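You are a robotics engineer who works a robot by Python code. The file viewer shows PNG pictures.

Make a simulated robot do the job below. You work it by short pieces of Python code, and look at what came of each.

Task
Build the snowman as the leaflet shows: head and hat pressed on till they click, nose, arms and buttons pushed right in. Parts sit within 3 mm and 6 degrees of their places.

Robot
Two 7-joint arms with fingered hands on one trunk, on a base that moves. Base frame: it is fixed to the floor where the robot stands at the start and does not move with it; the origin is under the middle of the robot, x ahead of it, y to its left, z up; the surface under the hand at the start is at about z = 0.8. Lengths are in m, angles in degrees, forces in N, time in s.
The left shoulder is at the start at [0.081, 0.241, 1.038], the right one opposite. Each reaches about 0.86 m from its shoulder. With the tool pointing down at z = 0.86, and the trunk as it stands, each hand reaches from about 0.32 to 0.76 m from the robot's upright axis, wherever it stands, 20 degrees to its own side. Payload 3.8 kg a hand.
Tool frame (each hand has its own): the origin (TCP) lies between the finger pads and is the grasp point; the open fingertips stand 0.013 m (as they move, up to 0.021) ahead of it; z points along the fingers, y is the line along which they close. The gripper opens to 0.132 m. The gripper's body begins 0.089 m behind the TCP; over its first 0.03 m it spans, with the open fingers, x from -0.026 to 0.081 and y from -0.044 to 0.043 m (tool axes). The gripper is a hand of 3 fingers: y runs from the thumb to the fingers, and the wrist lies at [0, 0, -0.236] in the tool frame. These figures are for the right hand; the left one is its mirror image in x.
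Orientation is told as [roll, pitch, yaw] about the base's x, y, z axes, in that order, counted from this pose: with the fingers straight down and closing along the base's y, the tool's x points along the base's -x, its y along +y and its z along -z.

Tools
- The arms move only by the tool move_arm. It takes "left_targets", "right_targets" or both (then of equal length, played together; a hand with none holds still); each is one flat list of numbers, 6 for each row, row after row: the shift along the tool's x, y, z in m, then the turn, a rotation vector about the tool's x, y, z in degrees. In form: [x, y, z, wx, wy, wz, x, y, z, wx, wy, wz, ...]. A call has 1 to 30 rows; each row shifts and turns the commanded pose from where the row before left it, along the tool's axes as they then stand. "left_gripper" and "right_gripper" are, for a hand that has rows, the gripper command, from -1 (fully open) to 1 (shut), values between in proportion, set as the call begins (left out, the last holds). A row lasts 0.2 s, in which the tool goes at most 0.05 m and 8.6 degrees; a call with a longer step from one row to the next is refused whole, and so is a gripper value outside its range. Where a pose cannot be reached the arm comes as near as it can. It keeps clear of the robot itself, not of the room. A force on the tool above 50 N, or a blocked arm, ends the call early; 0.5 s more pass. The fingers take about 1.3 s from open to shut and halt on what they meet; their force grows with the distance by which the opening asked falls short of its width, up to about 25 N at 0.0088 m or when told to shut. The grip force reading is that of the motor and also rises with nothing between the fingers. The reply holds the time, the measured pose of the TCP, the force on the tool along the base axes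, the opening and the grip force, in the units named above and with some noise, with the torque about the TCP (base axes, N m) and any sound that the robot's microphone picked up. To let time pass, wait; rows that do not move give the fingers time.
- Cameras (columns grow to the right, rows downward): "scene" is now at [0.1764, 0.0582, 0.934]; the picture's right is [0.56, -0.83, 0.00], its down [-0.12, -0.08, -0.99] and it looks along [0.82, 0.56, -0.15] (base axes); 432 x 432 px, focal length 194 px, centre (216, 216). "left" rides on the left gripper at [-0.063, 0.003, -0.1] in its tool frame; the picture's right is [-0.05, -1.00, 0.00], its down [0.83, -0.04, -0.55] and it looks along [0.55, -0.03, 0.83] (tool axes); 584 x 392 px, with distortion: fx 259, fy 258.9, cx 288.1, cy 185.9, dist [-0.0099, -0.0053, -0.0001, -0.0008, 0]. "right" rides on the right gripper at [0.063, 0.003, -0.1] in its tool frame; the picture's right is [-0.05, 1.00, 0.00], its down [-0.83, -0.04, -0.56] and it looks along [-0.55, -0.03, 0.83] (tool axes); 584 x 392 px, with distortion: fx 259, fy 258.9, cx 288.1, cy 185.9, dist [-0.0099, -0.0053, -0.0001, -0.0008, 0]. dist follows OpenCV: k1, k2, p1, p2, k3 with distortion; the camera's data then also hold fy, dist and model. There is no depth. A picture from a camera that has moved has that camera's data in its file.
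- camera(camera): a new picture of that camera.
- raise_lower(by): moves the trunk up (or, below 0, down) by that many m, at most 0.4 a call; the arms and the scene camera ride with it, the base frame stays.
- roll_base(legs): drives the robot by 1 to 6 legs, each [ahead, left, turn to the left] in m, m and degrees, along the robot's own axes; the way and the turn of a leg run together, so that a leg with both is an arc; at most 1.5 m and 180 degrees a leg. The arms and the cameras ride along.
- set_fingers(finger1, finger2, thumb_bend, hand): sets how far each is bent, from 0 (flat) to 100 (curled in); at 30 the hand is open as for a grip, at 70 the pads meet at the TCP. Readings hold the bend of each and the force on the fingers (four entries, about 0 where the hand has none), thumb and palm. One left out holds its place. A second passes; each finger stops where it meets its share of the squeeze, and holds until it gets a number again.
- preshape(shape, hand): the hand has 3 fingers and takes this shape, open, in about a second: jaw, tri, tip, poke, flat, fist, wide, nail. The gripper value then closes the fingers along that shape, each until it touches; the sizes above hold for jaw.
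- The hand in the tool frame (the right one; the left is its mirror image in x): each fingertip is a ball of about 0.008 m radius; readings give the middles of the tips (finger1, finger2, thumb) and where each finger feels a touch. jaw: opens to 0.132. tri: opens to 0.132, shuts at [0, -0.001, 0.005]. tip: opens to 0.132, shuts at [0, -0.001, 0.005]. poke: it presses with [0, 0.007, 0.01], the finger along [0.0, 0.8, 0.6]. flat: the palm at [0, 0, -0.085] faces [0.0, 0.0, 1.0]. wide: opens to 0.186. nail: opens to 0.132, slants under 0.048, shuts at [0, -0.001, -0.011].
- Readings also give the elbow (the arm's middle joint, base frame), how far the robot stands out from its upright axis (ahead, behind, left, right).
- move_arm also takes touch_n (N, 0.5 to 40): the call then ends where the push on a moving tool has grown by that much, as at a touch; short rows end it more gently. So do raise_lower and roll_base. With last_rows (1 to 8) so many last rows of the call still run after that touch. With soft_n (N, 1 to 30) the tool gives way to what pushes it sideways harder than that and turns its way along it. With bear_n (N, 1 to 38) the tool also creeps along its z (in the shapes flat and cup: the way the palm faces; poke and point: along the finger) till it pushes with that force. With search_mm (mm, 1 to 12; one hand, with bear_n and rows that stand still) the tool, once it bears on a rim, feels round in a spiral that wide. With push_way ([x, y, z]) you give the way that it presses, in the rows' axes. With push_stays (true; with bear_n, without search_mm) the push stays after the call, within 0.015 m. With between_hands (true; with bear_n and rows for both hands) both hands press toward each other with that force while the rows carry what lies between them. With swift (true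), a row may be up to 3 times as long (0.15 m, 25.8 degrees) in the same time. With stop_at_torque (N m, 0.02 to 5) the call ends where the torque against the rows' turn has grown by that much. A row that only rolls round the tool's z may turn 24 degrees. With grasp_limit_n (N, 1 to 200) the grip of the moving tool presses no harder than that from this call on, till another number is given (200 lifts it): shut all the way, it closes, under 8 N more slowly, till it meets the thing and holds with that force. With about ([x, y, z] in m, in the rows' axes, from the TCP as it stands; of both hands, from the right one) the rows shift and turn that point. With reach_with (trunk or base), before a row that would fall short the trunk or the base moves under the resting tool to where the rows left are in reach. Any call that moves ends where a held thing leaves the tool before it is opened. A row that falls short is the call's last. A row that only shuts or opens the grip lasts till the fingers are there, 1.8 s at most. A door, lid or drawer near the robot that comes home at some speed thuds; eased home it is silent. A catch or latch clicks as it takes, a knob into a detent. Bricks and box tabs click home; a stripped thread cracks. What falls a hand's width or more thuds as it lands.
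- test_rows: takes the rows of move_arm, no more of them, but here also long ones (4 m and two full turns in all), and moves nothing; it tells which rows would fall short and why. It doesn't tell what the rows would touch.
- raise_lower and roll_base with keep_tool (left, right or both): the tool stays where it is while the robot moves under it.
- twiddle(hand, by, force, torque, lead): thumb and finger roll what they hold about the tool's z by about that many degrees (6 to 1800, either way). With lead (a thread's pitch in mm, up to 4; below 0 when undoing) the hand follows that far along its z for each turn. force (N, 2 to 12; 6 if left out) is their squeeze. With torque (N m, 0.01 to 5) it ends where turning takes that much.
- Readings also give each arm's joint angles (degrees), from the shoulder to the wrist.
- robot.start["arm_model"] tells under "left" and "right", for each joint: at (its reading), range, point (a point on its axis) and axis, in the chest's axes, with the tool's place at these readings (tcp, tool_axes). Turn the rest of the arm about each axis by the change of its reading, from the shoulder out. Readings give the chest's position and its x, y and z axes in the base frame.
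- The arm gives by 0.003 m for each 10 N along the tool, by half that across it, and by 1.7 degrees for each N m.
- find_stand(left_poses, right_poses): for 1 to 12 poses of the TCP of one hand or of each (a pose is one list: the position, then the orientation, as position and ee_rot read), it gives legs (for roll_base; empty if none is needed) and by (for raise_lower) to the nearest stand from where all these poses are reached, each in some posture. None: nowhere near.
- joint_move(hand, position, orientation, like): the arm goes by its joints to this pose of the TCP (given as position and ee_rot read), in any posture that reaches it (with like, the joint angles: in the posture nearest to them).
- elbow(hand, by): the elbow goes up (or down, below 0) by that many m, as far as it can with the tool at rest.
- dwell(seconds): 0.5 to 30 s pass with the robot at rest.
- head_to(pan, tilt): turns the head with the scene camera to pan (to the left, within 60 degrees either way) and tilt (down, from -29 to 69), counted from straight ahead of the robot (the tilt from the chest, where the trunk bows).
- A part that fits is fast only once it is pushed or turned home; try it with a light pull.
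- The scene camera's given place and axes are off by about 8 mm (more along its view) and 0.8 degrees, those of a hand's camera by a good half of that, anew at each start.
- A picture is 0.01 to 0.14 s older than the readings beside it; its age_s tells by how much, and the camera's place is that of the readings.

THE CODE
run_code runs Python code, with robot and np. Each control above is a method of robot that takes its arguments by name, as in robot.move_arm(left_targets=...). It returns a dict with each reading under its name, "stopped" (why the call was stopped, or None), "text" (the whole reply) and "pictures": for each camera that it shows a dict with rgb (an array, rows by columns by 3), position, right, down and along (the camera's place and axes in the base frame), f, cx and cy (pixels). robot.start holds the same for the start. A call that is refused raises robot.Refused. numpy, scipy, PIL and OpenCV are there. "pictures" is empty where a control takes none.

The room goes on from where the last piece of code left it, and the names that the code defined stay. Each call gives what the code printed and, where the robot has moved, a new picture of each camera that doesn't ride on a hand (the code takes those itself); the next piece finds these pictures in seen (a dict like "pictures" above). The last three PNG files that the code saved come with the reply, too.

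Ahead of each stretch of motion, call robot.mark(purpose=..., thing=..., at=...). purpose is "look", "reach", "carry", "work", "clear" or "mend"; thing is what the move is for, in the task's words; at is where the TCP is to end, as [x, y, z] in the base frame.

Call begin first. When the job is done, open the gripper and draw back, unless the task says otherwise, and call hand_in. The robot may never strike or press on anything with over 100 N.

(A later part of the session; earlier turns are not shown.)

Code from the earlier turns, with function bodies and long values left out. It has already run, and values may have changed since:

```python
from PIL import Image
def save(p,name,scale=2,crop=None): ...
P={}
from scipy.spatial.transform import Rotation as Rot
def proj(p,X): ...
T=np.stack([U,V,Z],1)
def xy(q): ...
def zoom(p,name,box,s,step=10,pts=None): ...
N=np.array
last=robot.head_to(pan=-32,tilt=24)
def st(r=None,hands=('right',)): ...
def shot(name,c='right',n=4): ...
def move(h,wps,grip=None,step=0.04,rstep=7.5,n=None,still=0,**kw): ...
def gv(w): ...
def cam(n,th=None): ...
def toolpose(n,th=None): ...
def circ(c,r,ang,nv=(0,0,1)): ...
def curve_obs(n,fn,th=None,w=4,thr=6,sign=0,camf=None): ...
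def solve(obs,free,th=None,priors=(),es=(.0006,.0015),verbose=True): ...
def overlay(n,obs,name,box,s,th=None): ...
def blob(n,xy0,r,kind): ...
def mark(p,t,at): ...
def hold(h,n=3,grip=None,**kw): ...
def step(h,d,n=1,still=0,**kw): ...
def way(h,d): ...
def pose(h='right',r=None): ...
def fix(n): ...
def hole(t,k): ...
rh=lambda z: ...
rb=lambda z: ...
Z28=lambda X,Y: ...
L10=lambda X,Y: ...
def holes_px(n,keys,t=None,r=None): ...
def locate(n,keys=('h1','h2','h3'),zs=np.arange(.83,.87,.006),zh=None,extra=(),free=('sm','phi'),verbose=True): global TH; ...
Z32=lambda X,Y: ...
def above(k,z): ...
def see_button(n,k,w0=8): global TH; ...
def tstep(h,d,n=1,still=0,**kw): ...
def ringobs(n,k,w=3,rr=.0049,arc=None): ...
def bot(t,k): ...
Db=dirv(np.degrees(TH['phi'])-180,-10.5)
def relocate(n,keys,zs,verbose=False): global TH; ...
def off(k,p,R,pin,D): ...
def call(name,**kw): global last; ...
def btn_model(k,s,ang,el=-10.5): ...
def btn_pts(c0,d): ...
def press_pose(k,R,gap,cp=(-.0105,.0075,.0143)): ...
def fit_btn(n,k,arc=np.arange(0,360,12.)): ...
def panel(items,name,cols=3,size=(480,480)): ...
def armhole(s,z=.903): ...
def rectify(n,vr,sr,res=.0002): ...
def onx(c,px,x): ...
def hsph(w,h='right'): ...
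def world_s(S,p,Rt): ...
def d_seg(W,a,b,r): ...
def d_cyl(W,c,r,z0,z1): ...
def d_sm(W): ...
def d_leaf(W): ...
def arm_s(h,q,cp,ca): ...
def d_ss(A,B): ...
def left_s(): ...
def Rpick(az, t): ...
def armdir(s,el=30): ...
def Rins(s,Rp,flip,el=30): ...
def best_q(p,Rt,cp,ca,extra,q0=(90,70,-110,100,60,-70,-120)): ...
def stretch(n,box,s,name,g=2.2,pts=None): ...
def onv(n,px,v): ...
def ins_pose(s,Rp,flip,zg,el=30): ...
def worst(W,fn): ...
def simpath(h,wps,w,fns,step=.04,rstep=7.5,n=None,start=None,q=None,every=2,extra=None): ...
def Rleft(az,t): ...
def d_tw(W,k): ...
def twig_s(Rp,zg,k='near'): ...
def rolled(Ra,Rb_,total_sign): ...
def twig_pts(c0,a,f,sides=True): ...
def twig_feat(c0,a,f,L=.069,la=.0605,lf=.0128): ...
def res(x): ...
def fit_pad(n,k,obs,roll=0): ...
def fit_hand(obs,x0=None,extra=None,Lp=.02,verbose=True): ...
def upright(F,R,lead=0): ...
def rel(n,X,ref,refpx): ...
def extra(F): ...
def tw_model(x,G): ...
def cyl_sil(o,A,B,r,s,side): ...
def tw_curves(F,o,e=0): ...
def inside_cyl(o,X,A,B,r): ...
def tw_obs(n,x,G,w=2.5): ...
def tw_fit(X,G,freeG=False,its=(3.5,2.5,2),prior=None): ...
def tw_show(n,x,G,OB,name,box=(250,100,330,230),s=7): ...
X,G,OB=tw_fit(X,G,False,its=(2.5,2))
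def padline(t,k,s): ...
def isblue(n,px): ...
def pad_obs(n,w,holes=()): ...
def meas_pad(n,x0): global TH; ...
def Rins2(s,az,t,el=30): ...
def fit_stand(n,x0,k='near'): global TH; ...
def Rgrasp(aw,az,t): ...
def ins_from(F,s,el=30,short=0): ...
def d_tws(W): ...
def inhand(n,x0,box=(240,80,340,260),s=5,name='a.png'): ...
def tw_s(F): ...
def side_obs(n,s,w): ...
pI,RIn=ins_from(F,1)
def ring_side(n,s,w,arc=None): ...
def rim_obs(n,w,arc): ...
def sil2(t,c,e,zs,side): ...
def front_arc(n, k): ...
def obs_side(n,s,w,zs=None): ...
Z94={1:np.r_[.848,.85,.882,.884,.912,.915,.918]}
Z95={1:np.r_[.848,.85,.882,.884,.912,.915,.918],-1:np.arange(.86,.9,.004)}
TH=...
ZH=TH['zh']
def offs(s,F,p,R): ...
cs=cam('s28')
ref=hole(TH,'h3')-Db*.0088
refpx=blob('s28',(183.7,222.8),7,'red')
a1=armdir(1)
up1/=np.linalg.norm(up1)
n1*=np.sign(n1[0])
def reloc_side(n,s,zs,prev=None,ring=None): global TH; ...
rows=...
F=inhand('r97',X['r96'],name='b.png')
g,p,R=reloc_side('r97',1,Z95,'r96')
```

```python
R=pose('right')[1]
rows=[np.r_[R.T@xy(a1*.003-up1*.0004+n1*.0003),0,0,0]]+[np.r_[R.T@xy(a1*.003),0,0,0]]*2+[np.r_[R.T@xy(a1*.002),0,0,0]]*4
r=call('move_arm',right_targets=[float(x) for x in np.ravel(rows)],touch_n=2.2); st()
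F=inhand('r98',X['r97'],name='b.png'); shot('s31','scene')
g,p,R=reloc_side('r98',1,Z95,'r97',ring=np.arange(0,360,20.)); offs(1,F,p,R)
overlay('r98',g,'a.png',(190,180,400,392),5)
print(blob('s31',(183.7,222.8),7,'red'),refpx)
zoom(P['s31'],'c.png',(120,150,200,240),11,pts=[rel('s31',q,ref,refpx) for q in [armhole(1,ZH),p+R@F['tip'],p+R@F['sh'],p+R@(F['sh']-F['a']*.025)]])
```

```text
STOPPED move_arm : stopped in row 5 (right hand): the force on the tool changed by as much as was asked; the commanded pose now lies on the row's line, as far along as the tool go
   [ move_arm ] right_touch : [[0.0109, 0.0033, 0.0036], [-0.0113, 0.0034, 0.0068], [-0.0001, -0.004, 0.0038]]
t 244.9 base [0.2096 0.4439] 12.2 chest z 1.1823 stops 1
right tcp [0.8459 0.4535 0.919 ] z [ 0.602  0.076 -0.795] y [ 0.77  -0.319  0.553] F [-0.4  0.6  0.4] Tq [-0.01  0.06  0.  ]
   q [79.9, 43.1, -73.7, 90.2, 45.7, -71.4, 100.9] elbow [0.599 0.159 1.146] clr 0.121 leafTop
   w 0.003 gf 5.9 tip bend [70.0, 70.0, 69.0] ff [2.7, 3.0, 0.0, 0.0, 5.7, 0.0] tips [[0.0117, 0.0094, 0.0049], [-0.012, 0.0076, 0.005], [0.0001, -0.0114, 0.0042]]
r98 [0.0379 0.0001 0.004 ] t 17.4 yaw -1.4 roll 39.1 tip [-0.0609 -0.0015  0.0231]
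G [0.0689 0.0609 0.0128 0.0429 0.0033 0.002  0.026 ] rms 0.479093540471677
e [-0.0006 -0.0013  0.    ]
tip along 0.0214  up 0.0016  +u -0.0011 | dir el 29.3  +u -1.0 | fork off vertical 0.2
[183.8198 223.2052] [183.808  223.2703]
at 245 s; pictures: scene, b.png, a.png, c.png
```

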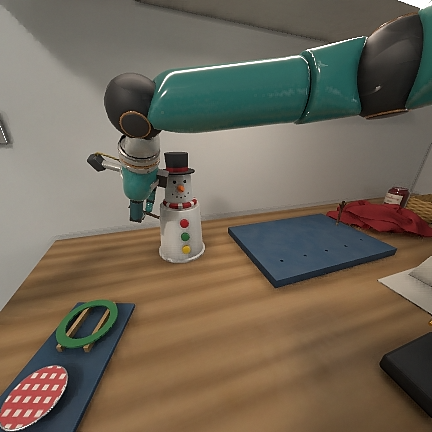

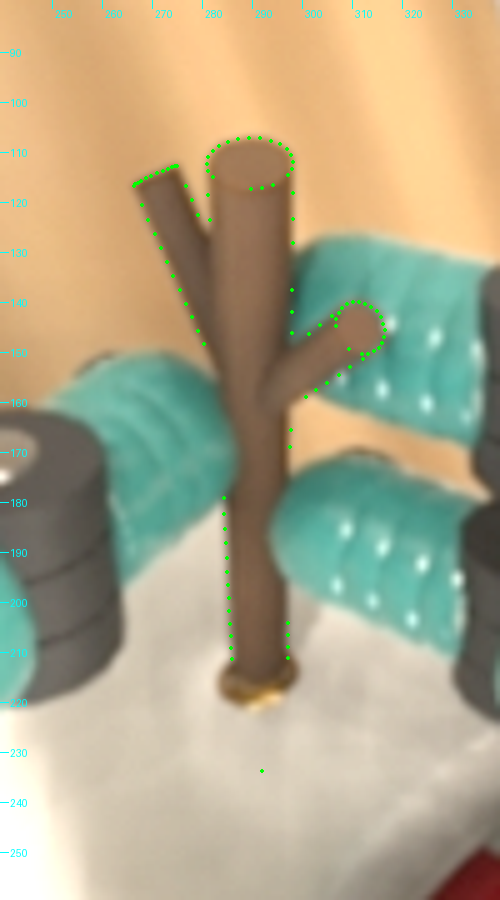

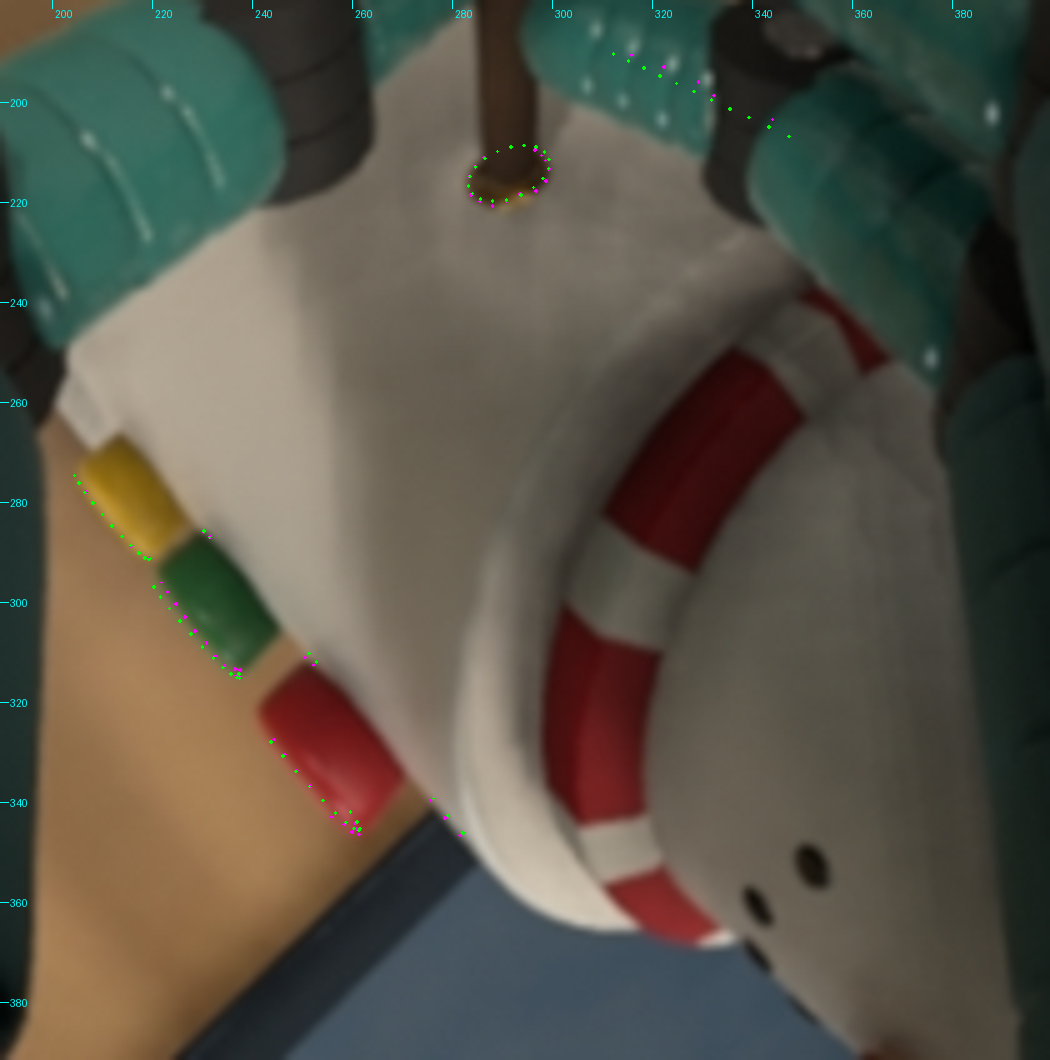

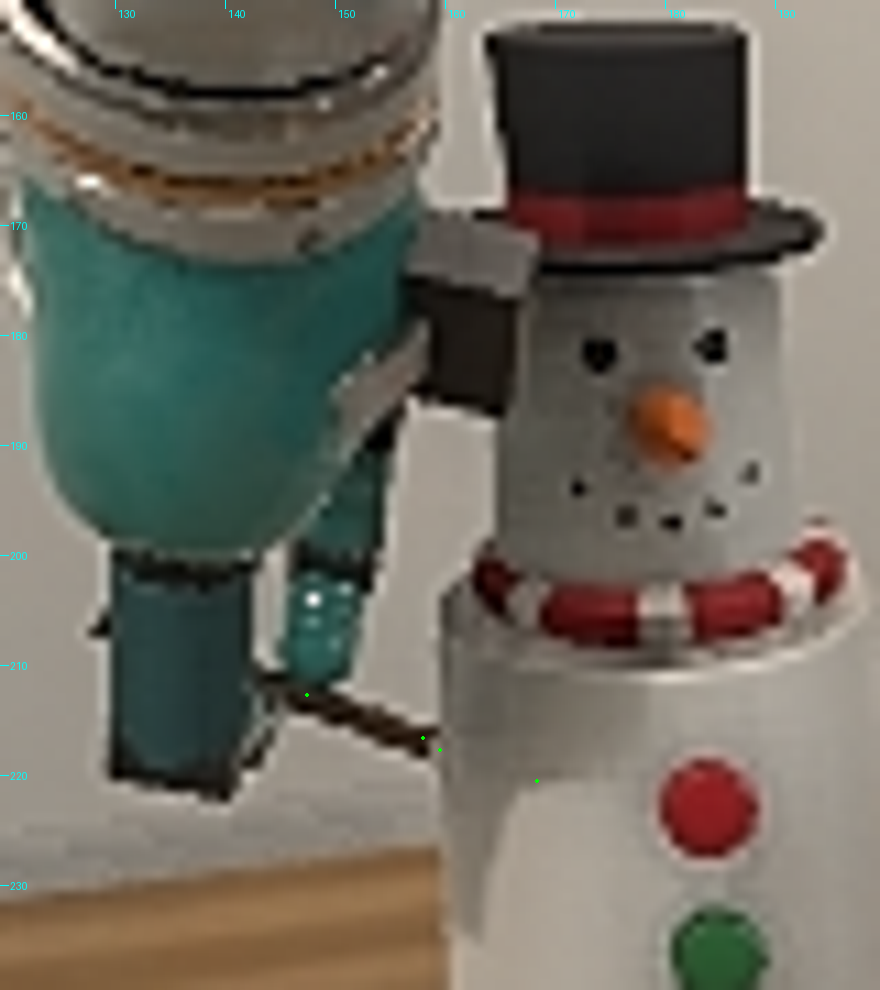

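```python
r=step('right',up1*.0005,n=1,still=5,bear_n=3,push_way=way('right',a1)); st()
F=inhand('r99',X['r98'],name='b.png'); shot('s32','scene')
g,p,R=reloc_side('r99',1,{1:Z95[1]},'r98',ring=np.arange(0,360,20.)); offs(1,F,p,R)
print(blob('s32',(183.7,222.8),7,'red'),refpx)
im=Image.new('RGB',(1440,720))
for i,n in enumerate(['r98','r99']): stretch(n,(276,195,306,225),24,'t.png',1.6); im.paste(Image.open('t.png'),(720*i,0))
im.save('a.png')
```

```text
[ move_arm ] left_mean force : [0.09 0.08 0.35]
   [ move_arm ] right_mean force : [0.05 2.05 1.22]
   [ move_arm ] right_touch : [[0.0111, 0.0029, 0.0014], [-0.0115, 0.0026, 0.0068], [0.0002, -0.0038, 0.0044]]
t 246.2 base [0.2096 0.4439] 12.2 chest z 1.1823 stops 1
right tcp [0.8457 0.4531 0.9192] z [ 0.602  0.079 -0.795] y [ 0.771 -0.318  0.552] F [-0.5  3.1  2.2] Tq [ 0.    0.   -0.01]
   q [79.8, 43.2, -73.7, 90.3, 45.6, -71.3, 100.9] elbow [0.6   0.156 1.147] clr 0.121 leafTop
   w 0.003 gf 5.6 tip bend [70.0, 70.0, 69.0] ff [2.6, 3.0, 0.0, 0.0, 5.7, 0.1] tips [[0.0117, 0.0094, 0.0049], [-0.012, 0.0076, 0.005], [0.0001, -0.0114, 0.0042]]
r99 [0.0376 0.0001 0.004 ] t 17.6 yaw -1.6 roll 39.1 tip [-0.0606 -0.0017  0.0232]
G [0.0689 0.0609 0.0128 0.0429 0.0033 0.002  0.026 ] rms 0.4698977073538986
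e [0.0004 0.     0.001 ]
tip along 0.0209  up 0.0017  +u -0.0012 | dir el 29.6  +u -1.1 | fork off vertical 0.2
[184.0091 223.1867] [183.808  223.2703]
at 246 s; pictures: scene, b.png, t.png, a.png
```

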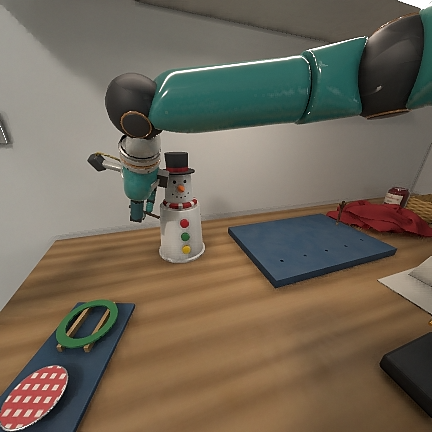

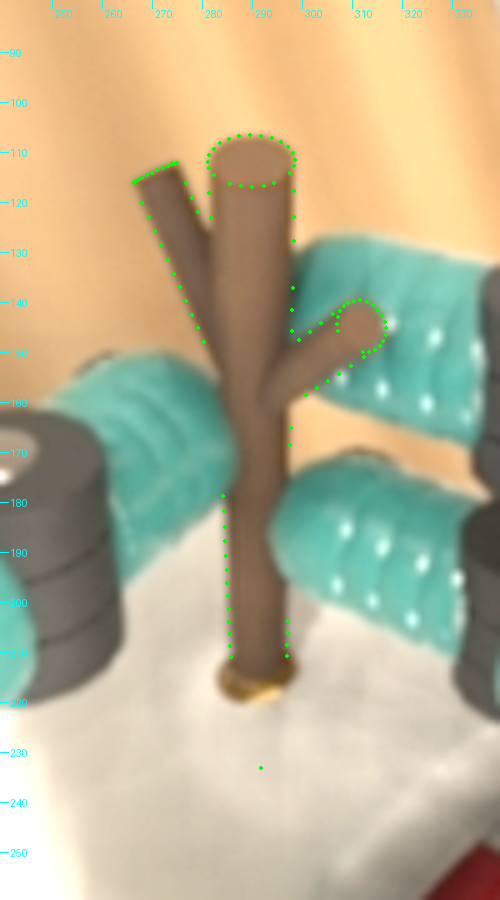

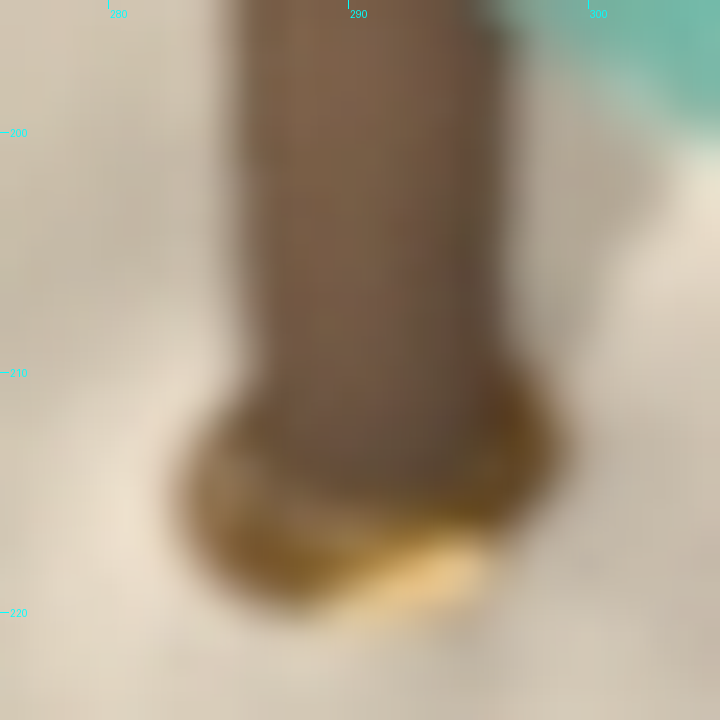

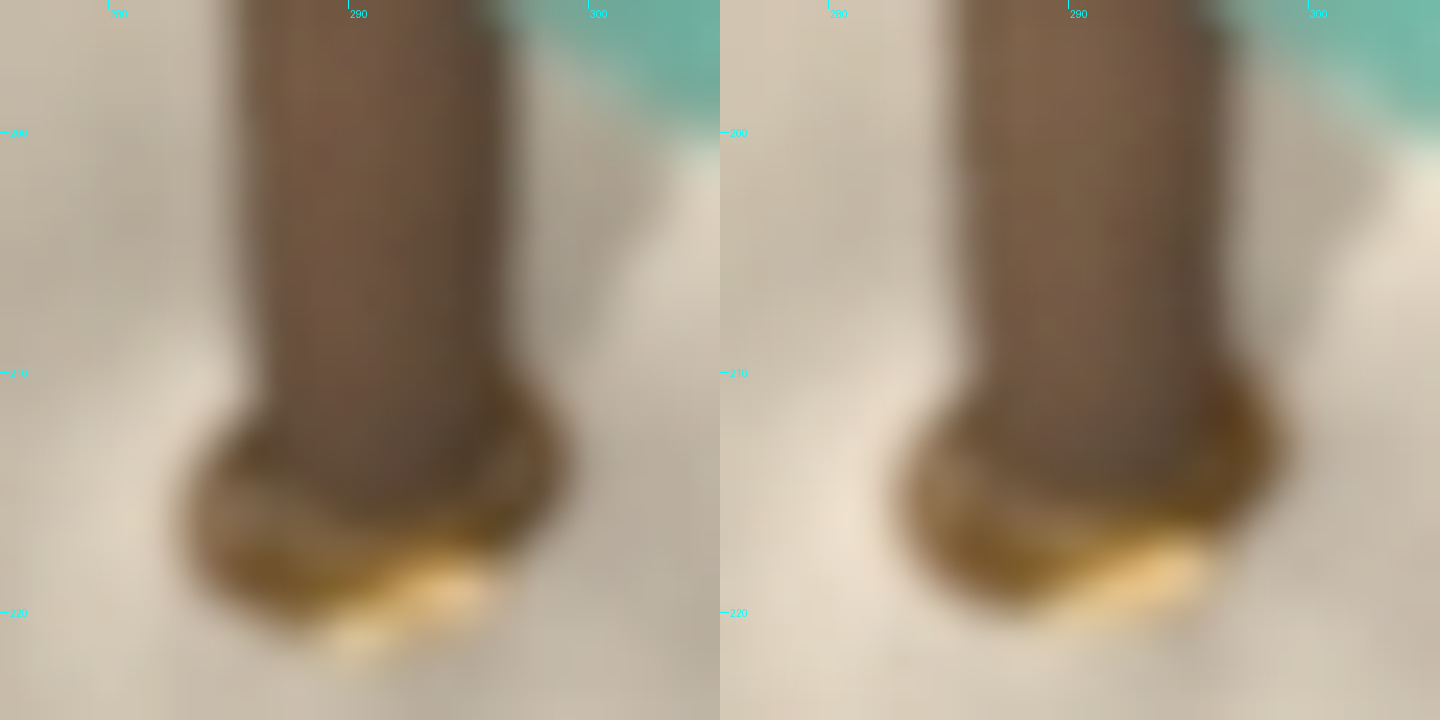

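```python
step('right',-a1*.003-up1*.002+n1*.0005,n=1)
r=step('right',a1*.003,n=2,still=4,bear_n=3,push_way=way('right',a1)); st()
F=inhand('r100',X['r99'],name='b.png'); shot('s33','scene')
g,p,R=reloc_side('r100',1,{1:Z95[1]},'r99',ring=np.arange(0,360,20.)); offs(1,F,p,R)
print(blob('s33',(183.7,222.8),7,'red'),refpx)
im=Image.new('RGB',(1440,720))
for i,n in enumerate(['r99','r100']): stretch(n,(276,195,306,225),24,'t.png',1.6); im.paste(Image.open('t.png'),(720*i,0))
im.save('a.png')
```

```text
[ move_arm ] right_touch : [[0.0112, 0.0028, 0.0032], [-0.0111, 0.0028, 0.0071], [-0.0006, -0.0049, 0.004]]
   [ move_arm ] left_mean force : [-0.08  0.08  0.21]
   [ move_arm ] right_mean force : [-0.45  2.6   2.28]
   [ move_arm ] right_touch : [[0.0108, 0.0026, 0.0038], [-0.0107, 0.0033, 0.0069], [0.0001, -0.0037, 0.0046]]
t 248.2 base [0.2096 0.4439] 12.2 chest z 1.1823 stops 1
right tcp [0.8446 0.4535 0.9164] z [ 0.606  0.079 -0.792] y [ 0.768 -0.316  0.556] F [-0.8  2.   3.1] Tq [-0.01  0.    0.01]
   q [79.5, 43.3, -73.6, 90.5, 45.2, -71.0, 100.9] elbow [0.601 0.154 1.145] clr 0.119 leafTop
   w 0.003 gf 6.3 tip bend [70.0, 70.0, 69.0] ff [2.6, 3.7, 0.1, 0.0, 5.8, 0.1] tips [[0.0117, 0.0094, 0.0049], [-0.012, 0.0076, 0.005], [0.0001, -0.0114, 0.0042]]
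r100 [0.0375 0.0001 0.0039] t 16.5 yaw -1.2 roll 39.4 tip [-0.0609 -0.0012  0.0219]
G [0.0689 0.0609 0.0128 0.0429 0.0033 0.002  0.026 ] rms 0.5146365633390608
e [-0.0001 -0.0005  0.    ]
tip along 0.0208  up 0.0018  +u -0.0012 | dir el 28.6  +u -1.2 | fork off vertical 0.4
[184.2908 223.1733] [183.808  223.2703]
at 248 s; pictures: scene, b.png, t.png, a.png
```

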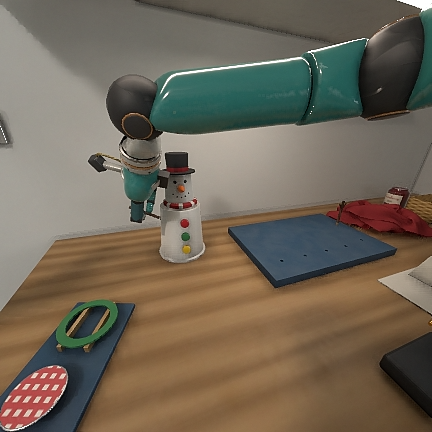

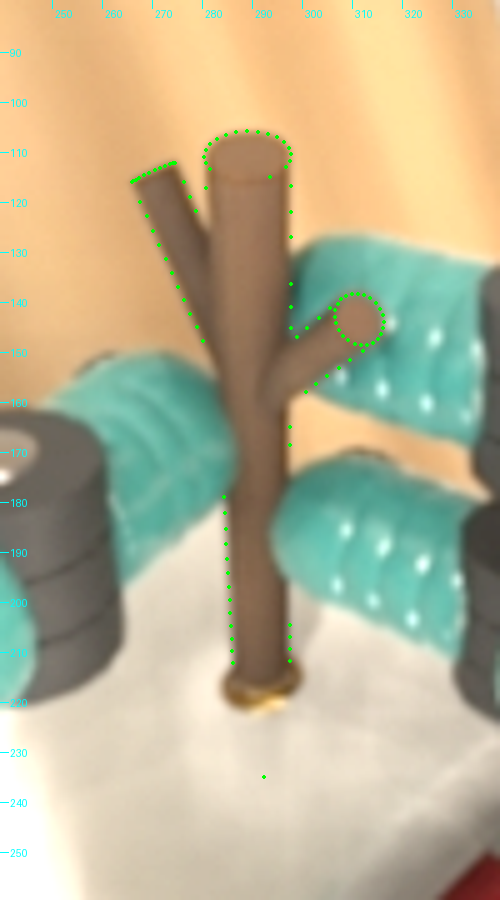

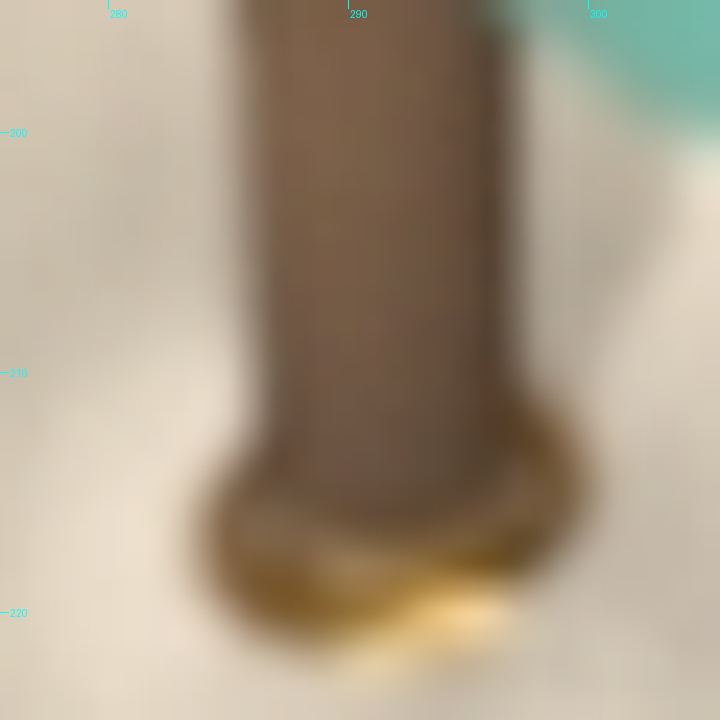

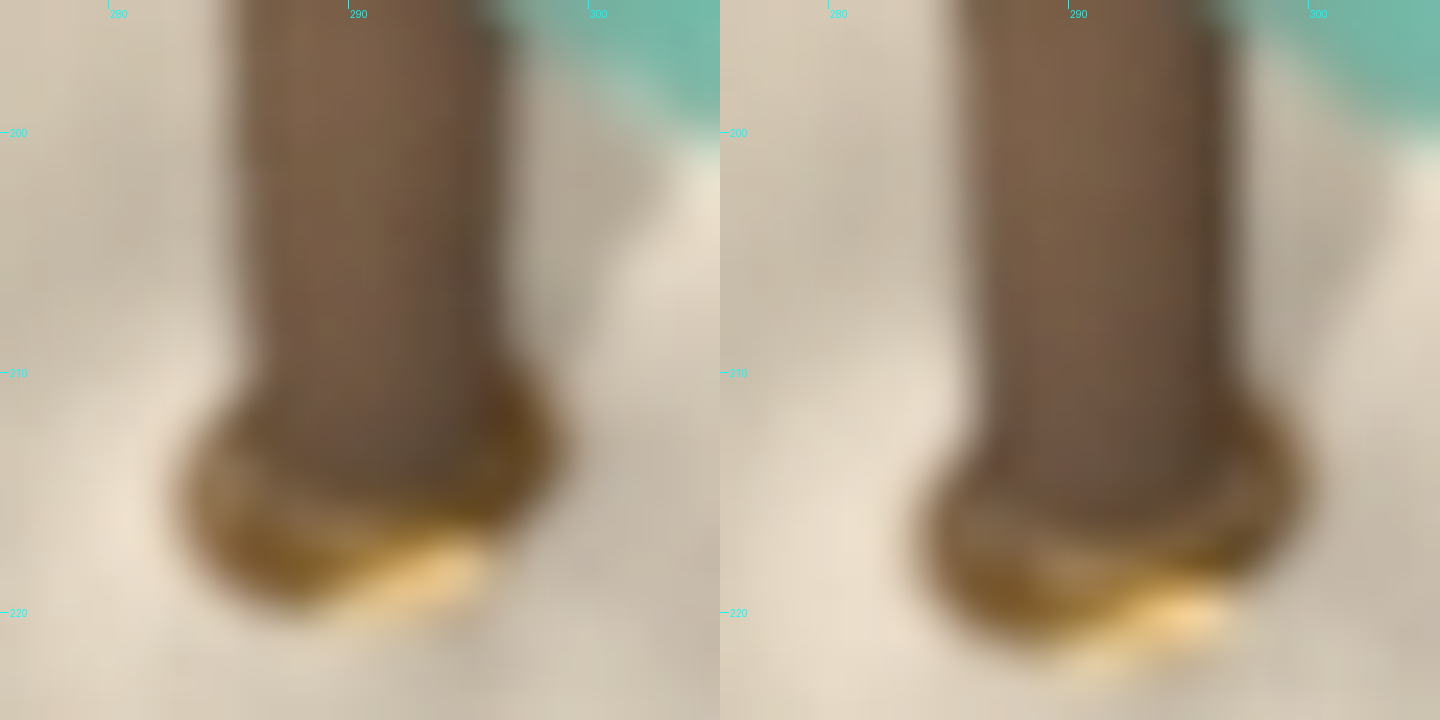

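```python
p,R=toolpose('r100'); print(worst(world_s(hsph(.028),p,R),d_sm))
mark('clear','first twig arm',p-R[:,2]*.06)
step('right',-a1*.0012,n=1)
hold('right',1,grip=gv(.028)); st()
F=inhand('r101',X['r100'],name='b.png'); shot('s34','scene'); shot('l35','left')
g,p,R=reloc_side('r101',1,{1:Z95[1]},'r100',ring=np.arange(0,360,20.)); offs(1,F,p,R)
print(blob('s34',(183.7,222.8),7,'red'),refpx)
stretch('r101',(276,195,306,225),24,'a.png',1.6)
```

```text
[('f27', 0.0078), ('f26', 0.0084), ('f28', 0.0095)]
   [ move_arm ] right_touch : [[0.0107, 0.003, 0.0021], [-0.0108, 0.0027, 0.0065], [0.0006, -0.0045, 0.0037]]
   [ move_arm ] left_mean force : [0.01 0.01 0.2 ]
   [ move_arm ] right_mean force : [0.27 0.45 0.36]
t 250.2 base [0.2096 0.4439] 12.2 chest z 1.1823 stops 1
right tcp [0.8458 0.4533 0.916 ] z [ 0.603  0.08  -0.793] y [ 0.77  -0.318  0.553] F [ 0.3  0.4 -0.9] Tq [ 0.01 -0.   -0.01]
   q [79.5, 43.2, -73.6, 90.3, 45.3, -71.2, 100.9] elbow [0.598 0.157 1.142] clr 0.119 leafTop
   w 0.0274 gf 0.1 tip bend [62.0, 61.0, 62.0] ff [0.0, 0.0, 0.0, 0.0, 0.0, 0.0] tips [[0.0119, 0.022, 0.0053], [-0.0119, 0.0219, 0.0063], [-0.0007, -0.0226, 0.0041]]
r101 [ 0.0374 -0.0012  0.0037] t 16.5 yaw 0.7 roll 34.7 tip [-0.0608 -0.0005  0.0216]
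G [0.0689 0.0609 0.0128 0.0429 0.0033 0.002  0.026 ] rms 0.42238586249299975
e [0.0001 0.0005 0.0015]
tip along 0.0209  up 0.0019  +u -0.0010 | dir el 27.4  +u 0.1 | fork off vertical -4.2
[184.3057 223.1827] [183.808  223.2703]
at 250 s; pictures: scene, b.png, a.png
```

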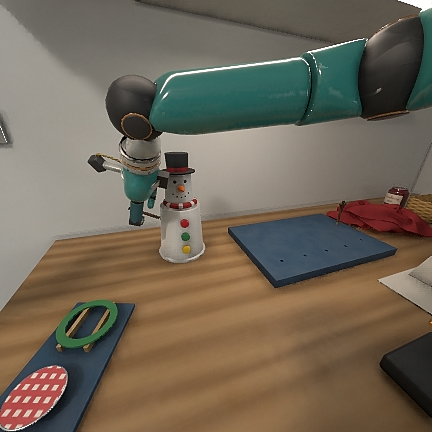

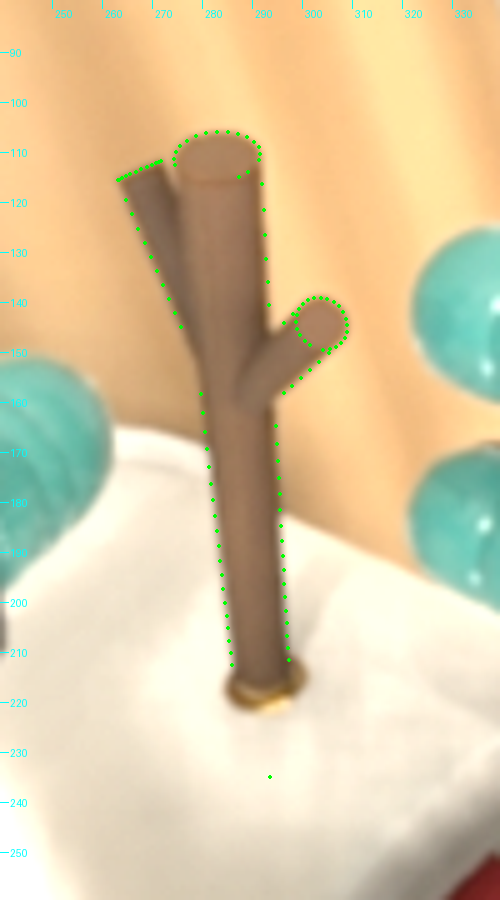

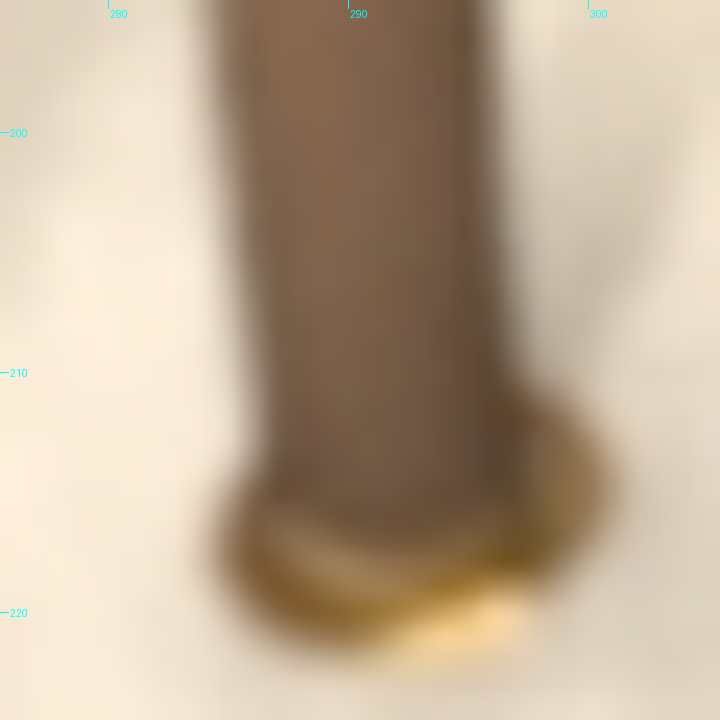

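```python
mark('work','first twig arm, fork upright',p)
tstep('right',[0,-.001,0],still=4,grip=1,grasp_limit_n=4)
for i in range(4):
    if last['right_grip_force']>3.3: break
    hold('right',2)
st()
F=inhand('r102',X['r101'],name='b.png')
g,p,R=reloc_side('r102',1,{1:Z95[1]},'r101',ring=np.arange(0,360,20.)); offs(1,F,p,R)
```

```text
[ move_arm ] left_mean force : [ 0.14 -0.07 -0.03]
   [ move_arm ] right_mean force : [-0.14 -0.26  0.27]
   [ move_arm ] right_touch : [[0.0113, 0.0029, 0.0032], [-0.0114, 0.0033, 0.0066], [-0.0002, -0.0044, 0.0039]]
t 251.7 base [0.2096 0.4439] 12.2 chest z 1.1823 stops 1
right tcp [0.8456 0.4534 0.9161] z [ 0.603  0.08  -0.793] y [ 0.77  -0.318  0.553] F [-0.1  0.9  1.2] Tq [-0.01 -0.02 -0.02]
   q [79.6, 43.2, -73.6, 90.4, 45.3, -71.2, 100.9] elbow [0.598 0.157 1.142] clr 0.12 leafTop
   w 0.0005 gf 4.2 tip bend [69.0, 69.0, 70.0] ff [1.0, 2.5, 0.0, 0.0, 3.2, 0.1] tips [[0.0122, 0.0082, 0.0044], [-0.0118, 0.0085, 0.0066], [0.0004, -0.0108, 0.0049]]
r102 [0.0373 0.0001 0.0034] t 16.1 yaw -0.6 roll 38.1 tip [-0.0608 -0.0005  0.021 ]
G [0.0689 0.0609 0.0128 0.0429 0.0033 0.002  0.026 ] rms 0.5072580520789953
e [0.     0.0006 0.0016]
tip along 0.0204  up 0.0025  +u -0.0017 | dir el 27.9  +u -1.1 | fork off vertical -0.9
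at 252 s; pictures: scene, b.png
```

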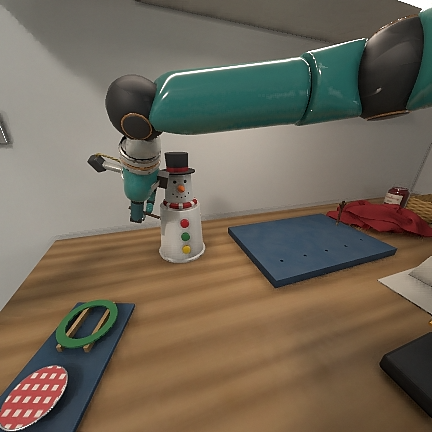

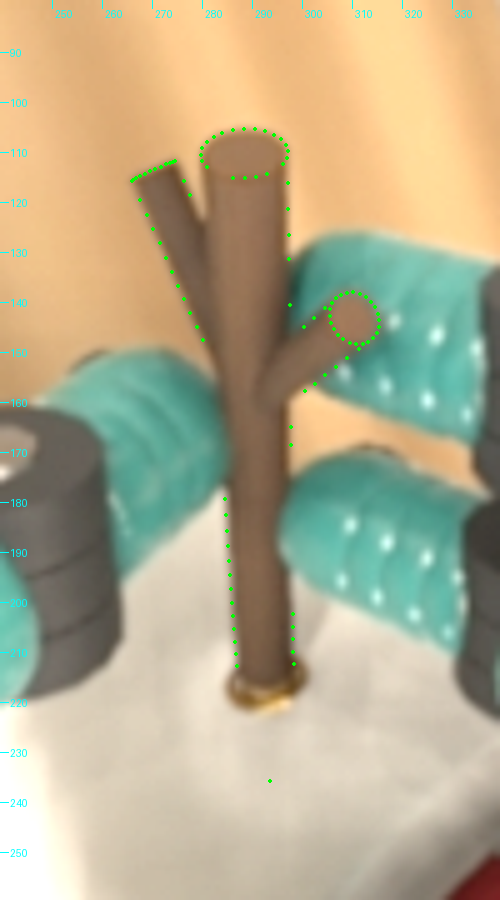

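```python
aw=R@F['a']; fw=R@F['f']; sgn=np.sign(np.cross(aw,fw)@n1)
Q=Rot.from_rotvec(aw*sgn*np.radians(4.3)).as_matrix(); piv=p+R@(F['sh']-F['a']*.037)
pn=piv+Q@(p-piv)+a1*.001; Rn=Q@R
print(worst(world_s(hsph(.026),pn,Rn),d_sm))
move('right',[(pn,T@Rn)],n=2,still=1)
F=inhand('r103',X['r102'],name='b.png'); g,p,R=reloc_side('r103',1,{1:Z95[1]},'r102',ring=np.arange(0,360,20.)); offs(1,F,p,R); st()
mark('clear','first twig arm',p-R[:,2]*.06)
hold('right',1,grip=gv(.027))
F=inhand('r104',X['r103'],name='b.png'); g,p,R=reloc_side('r104',1,{1:Z95[1]},'r103',ring=np.arange(0,360,20.)); offs(1,F,p,R)
save(P['r104'],'a.png',2)
```

```text
[('f28', 0.0061), ('f27', 0.007), ('f26', 0.0087)]
   [ move_arm ] right_touch : [[0.0114, 0.003, 0.0028], [-0.0107, 0.0023, 0.0074], [-0.0001, -0.003, 0.0043]]
r103 [0.037  0.0006 0.0032] t 15.9 yaw -1.0 roll 41.8 tip [-0.0606 -0.0006  0.0204]
G [0.0689 0.0609 0.0128 0.0429 0.0033 0.002  0.026 ] rms 0.4198154850108907
e [-0.0003  0.0006  0.0012]
tip along 0.0206  up 0.0026  +u -0.0014 | dir el 28.2  +u -1.5 | fork off vertical 6.9
t 252.4 base [0.2096 0.4439] 12.2 chest z 1.1823 stops 1
right tcp [0.846  0.453  0.9158] z [ 0.55   0.104 -0.829] y [ 0.813 -0.296  0.502] F [0.2 1.7 2.2] Tq [-0.06 -0.03  0.03]
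   q [79.8, 43.7, -72.4, 88.3, 50.8, -69.6, 95.6] elbow [0.602 0.156 1.147] clr 0.119 leafTop
   w 0.0012 gf 4.1 tip bend [69.0, 69.0, 69.0] ff [1.5, 3.5, 0.0, 0.1, 4.8, 0.1] tips [[0.0122, 0.0082, 0.0044], [-0.0118, 0.0085, 0.0066], [0.0001, -0.0099, 0.004]]
   [ move_arm ] left_mean force : [-0.13  0.09 -0.05]
   [ move_arm ] right_mean force : [0.12 0.86 0.47]
r104 [ 0.0358 -0.0009  0.0037] t 16.0 yaw 0.4 roll 44.7 tip [-0.0594 -0.0004  0.0208]
G [0.0689 0.0609 0.0128 0.0429 0.0033 0.002  0.026 ] rms 0.31497684371061674
e [ 0.0012 -0.0002  0.0003]
tip along 0.0211  up 0.0018  +u -0.0010 | dir el 27.5  +u -0.3 | fork off vertical 10.0
at 254 s; pictures: scene, b.png, a.png
```

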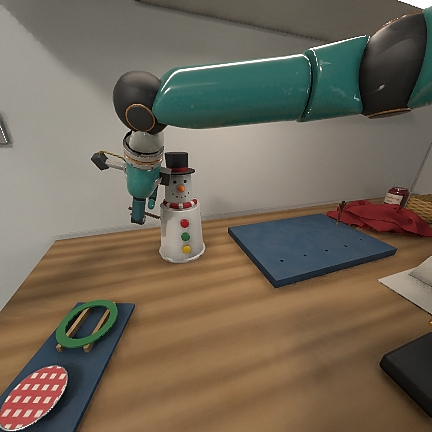

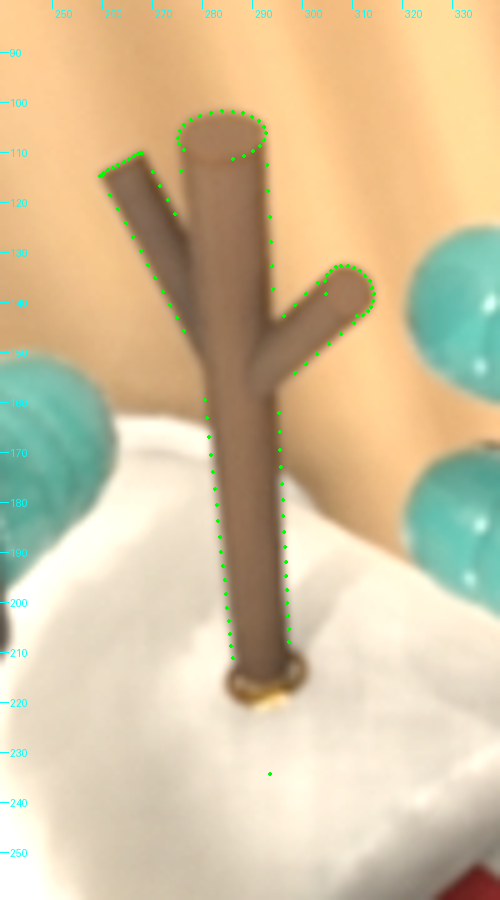

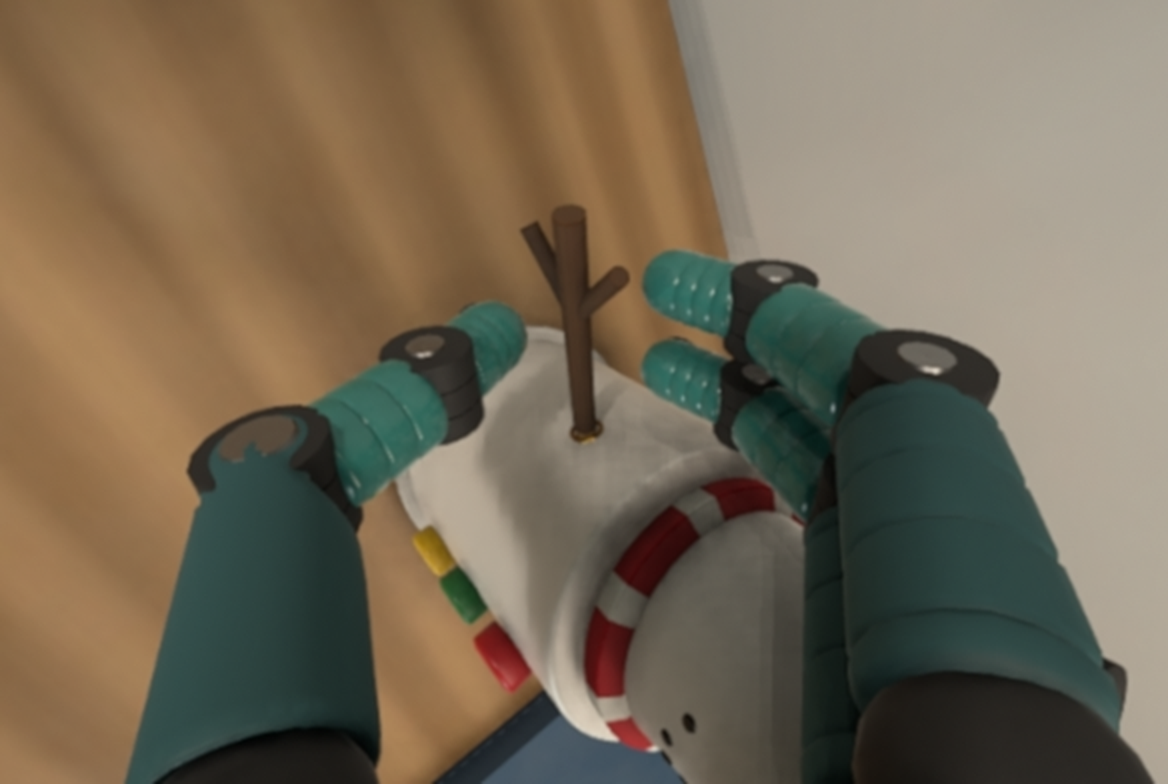

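```python
mark('mend','first twig arm, fork upright',p)
tstep('right',[.0012,-.0016,0],still=1)
F=inhand('r105',X['r104'],name='b.png'); g,p,R=reloc_side('r105',1,{1:Z95[1]},'r104',ring=np.arange(0,360,20.)); offs(1,F,p,R); st()
```

```text
r105 [0.0371 0.0006 0.004 ] t 16.2 yaw 0.6 roll 44.7 tip [-0.0606  0.0013  0.0215]
G [0.0689 0.0609 0.0128 0.0429 0.0033 0.002  0.026 ] rms 0.43995113881311204
e [-0.0006 -0.      0.0009]
tip along 0.0207  up 0.0020  +u -0.0010 | dir el 27.4  +u -0.1 | fork off vertical 9.7
t 254.3 base [0.2096 0.4439] 12.2 chest z 1.1823 stops 1
right tcp [0.8437 0.4537 0.915 ] z [ 0.549  0.103 -0.829] y [ 0.813 -0.294  0.502] F [0.  0.5 0. ] Tq [-0.03  0.   -0.02]
   q [79.8, 43.6, -72.4, 88.5, 50.6, -69.9, 95.9] elbow [0.599 0.152 1.149] clr 0.12 leafTop
   w 0.0255 gf 0.1 tip bend [62.0, 62.0, 62.0] ff [0.0, 0.1, 0.0, 0.0, 0.0, 0.1] tips [[0.0122, 0.0218, 0.0049], [-0.0117, 0.0226, 0.0065], [0.0, -0.0221, 0.0035]]
at 254 s; pictures: scene, b.png
```

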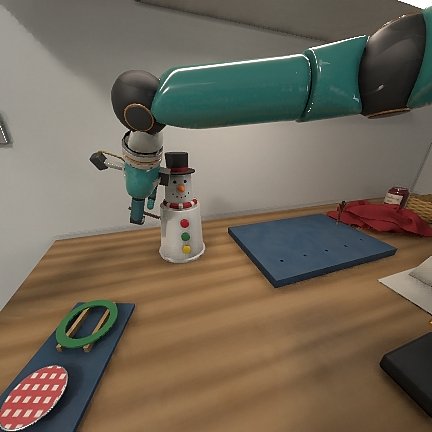

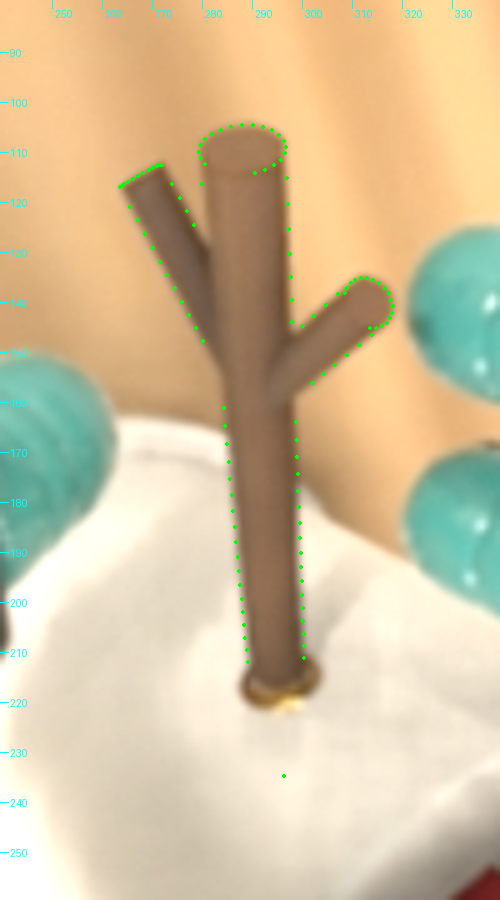

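```python
hold('right',4,grip=1,grasp_limit_n=4)
for i in range(4):
    if last['right_grip_force']>3.3: break
    hold('right',2)
F=inhand('r106',X['r105'],name='b.png'); g,p,R=reloc_side('r106',1,{1:Z95[1]},'r105',ring=np.arange(0,360,20.)); offs(1,F,p,R); st()
```

```text
[ move_arm ] left_mean force : [ 0.08 -0.04 -0.03]
   [ move_arm ] right_mean force : [ 0.17 -0.09  0.29]
   [ move_arm ] right_touch : [[0.0122, 0.0042, 0.0022], [-0.0105, 0.0039, 0.0074], [-0.0002, -0.0029, 0.004]]
r106 [0.037  0.0012 0.0035] t 16.3 yaw -0.2 roll 48.0 tip [-0.0605  0.001   0.0212]
G [0.0689 0.0609 0.0128 0.0429 0.0033 0.002  0.026 ] rms 0.3786379921027366
e [-0.0006  0.      0.001 ]
tip along 0.0203  up 0.0022  +u -0.0014 | dir el 27.9  +u -0.6 | fork off vertical 13.1
t 256.3 base [0.2096 0.4439] 12.2 chest z 1.1823 stops 1
right tcp [0.8436 0.4536 0.915 ] z [ 0.549  0.103 -0.829] y [ 0.813 -0.294  0.502] F [ 1.2 -1.6  1. ] Tq [-0.04  0.02  0.01]
   q [79.8, 43.6, -72.4, 88.5, 50.6, -69.9, 95.9] elbow [0.599 0.152 1.149] clr 0.119 leafTop
   w 0.0005 gf 4.5 tip bend [69.0, 69.0, 70.0] ff [1.7, 3.0, 0.0, 0.1, 4.6, 0.1] tips [[0.0117, 0.0103, 0.0048], [-0.012, 0.0101, 0.0069], [-0.0005, -0.0102, 0.0049]]
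at 256 s; pictures: scene, b.png
```

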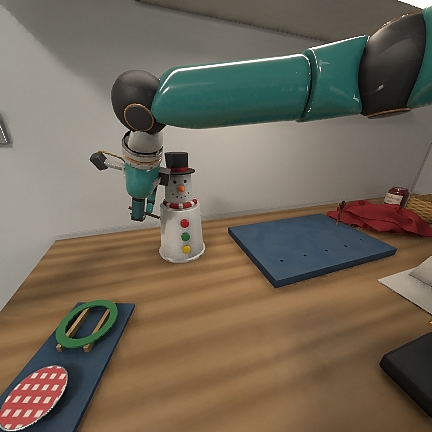

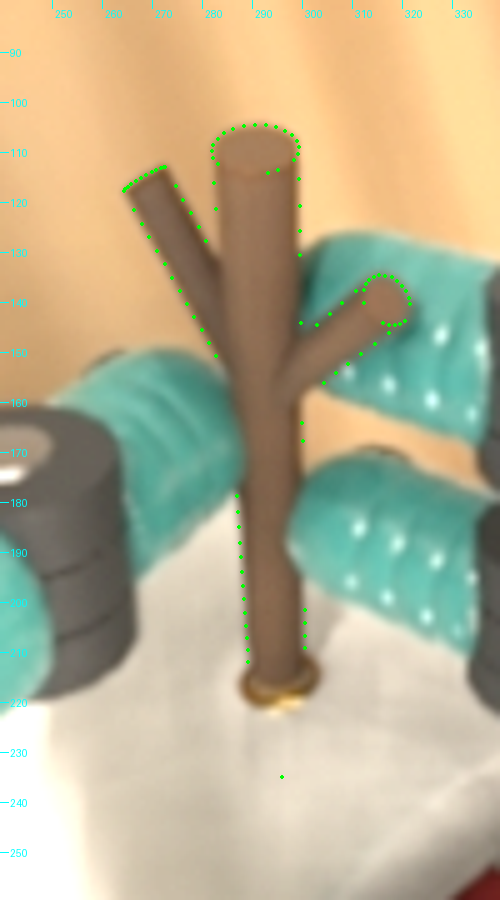

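```python
def twist(F,p,R,deg,n1,dpos=0):
    aw=R@F['a']; fw=R@F['f']; sgn=np.sign(np.cross(aw,fw)@n1)
    Q=Rot.from_rotvec(aw*sgn*np.radians(deg)).as_matrix(); piv=p+R@(F['sh']-F['a']*.037)
    return piv+Q@(p-piv)+dpos,Q@R
pn,Rn=twist(F,p,R,-9.6,n1)
move('right',[(pn,T@Rn)],n=3,still=3)
F=inhand('r107',X['r106'],name='b.png'); g,p,R=reloc_side('r107',1,{1:Z95[1]},'r106',ring=np.arange(0,360,20.)); offs(1,F,p,R); st()
```

```text
[ move_arm ] left_mean force : [ 0.14  0.16 -0.36]
   [ move_arm ] right_mean force : [ 0.09 -0.68  1.  ]
   [ move_arm ] right_touch : [[0.0103, 0.0042, 0.0016], [-0.0098, 0.0051, 0.007], [0.0, -0.002, 0.0042]]
r107 [0.0371 0.0016 0.0034] t 16.5 yaw 1.2 roll 49.2 tip [-0.0605  0.003   0.0213]
G [0.0689 0.0609 0.0128 0.0429 0.0033 0.002  0.026 ] rms 0.4147299023196063
e [-0.0002  0.0005  0.0021]
tip along 0.0193  up 0.0029  +u -0.0020 | dir el 26.7  +u 0.7 | fork off vertical 5.3
t 257.6 base [0.2096 0.4439] 12.2 chest z 1.1823 stops 1
right tcp [0.8424 0.4535 0.9144] z [ 0.665  0.048 -0.746] y [ 0.712 -0.343  0.613] F [-0.5 -0.8  1. ] Tq [-0.06 -0.03  0.03]
   q [78.5, 42.1, -74.5, 92.7, 38.2, -73.9, 106.9] elbow [0.6   0.161 1.137] clr 0.119 leafTop
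   w 0.0006 gf 3.4 tip bend [69.0, 68.0, 70.0] ff [1.6, 3.5, 0.1, 0.0, 4.3, 0.0] tips [[0.0117, 0.0103, 0.0048], [-0.0124, 0.0112, 0.0057], [0.0001, -0.0098, 0.0046]]
at 258 s; pictures: scene, b.png
```

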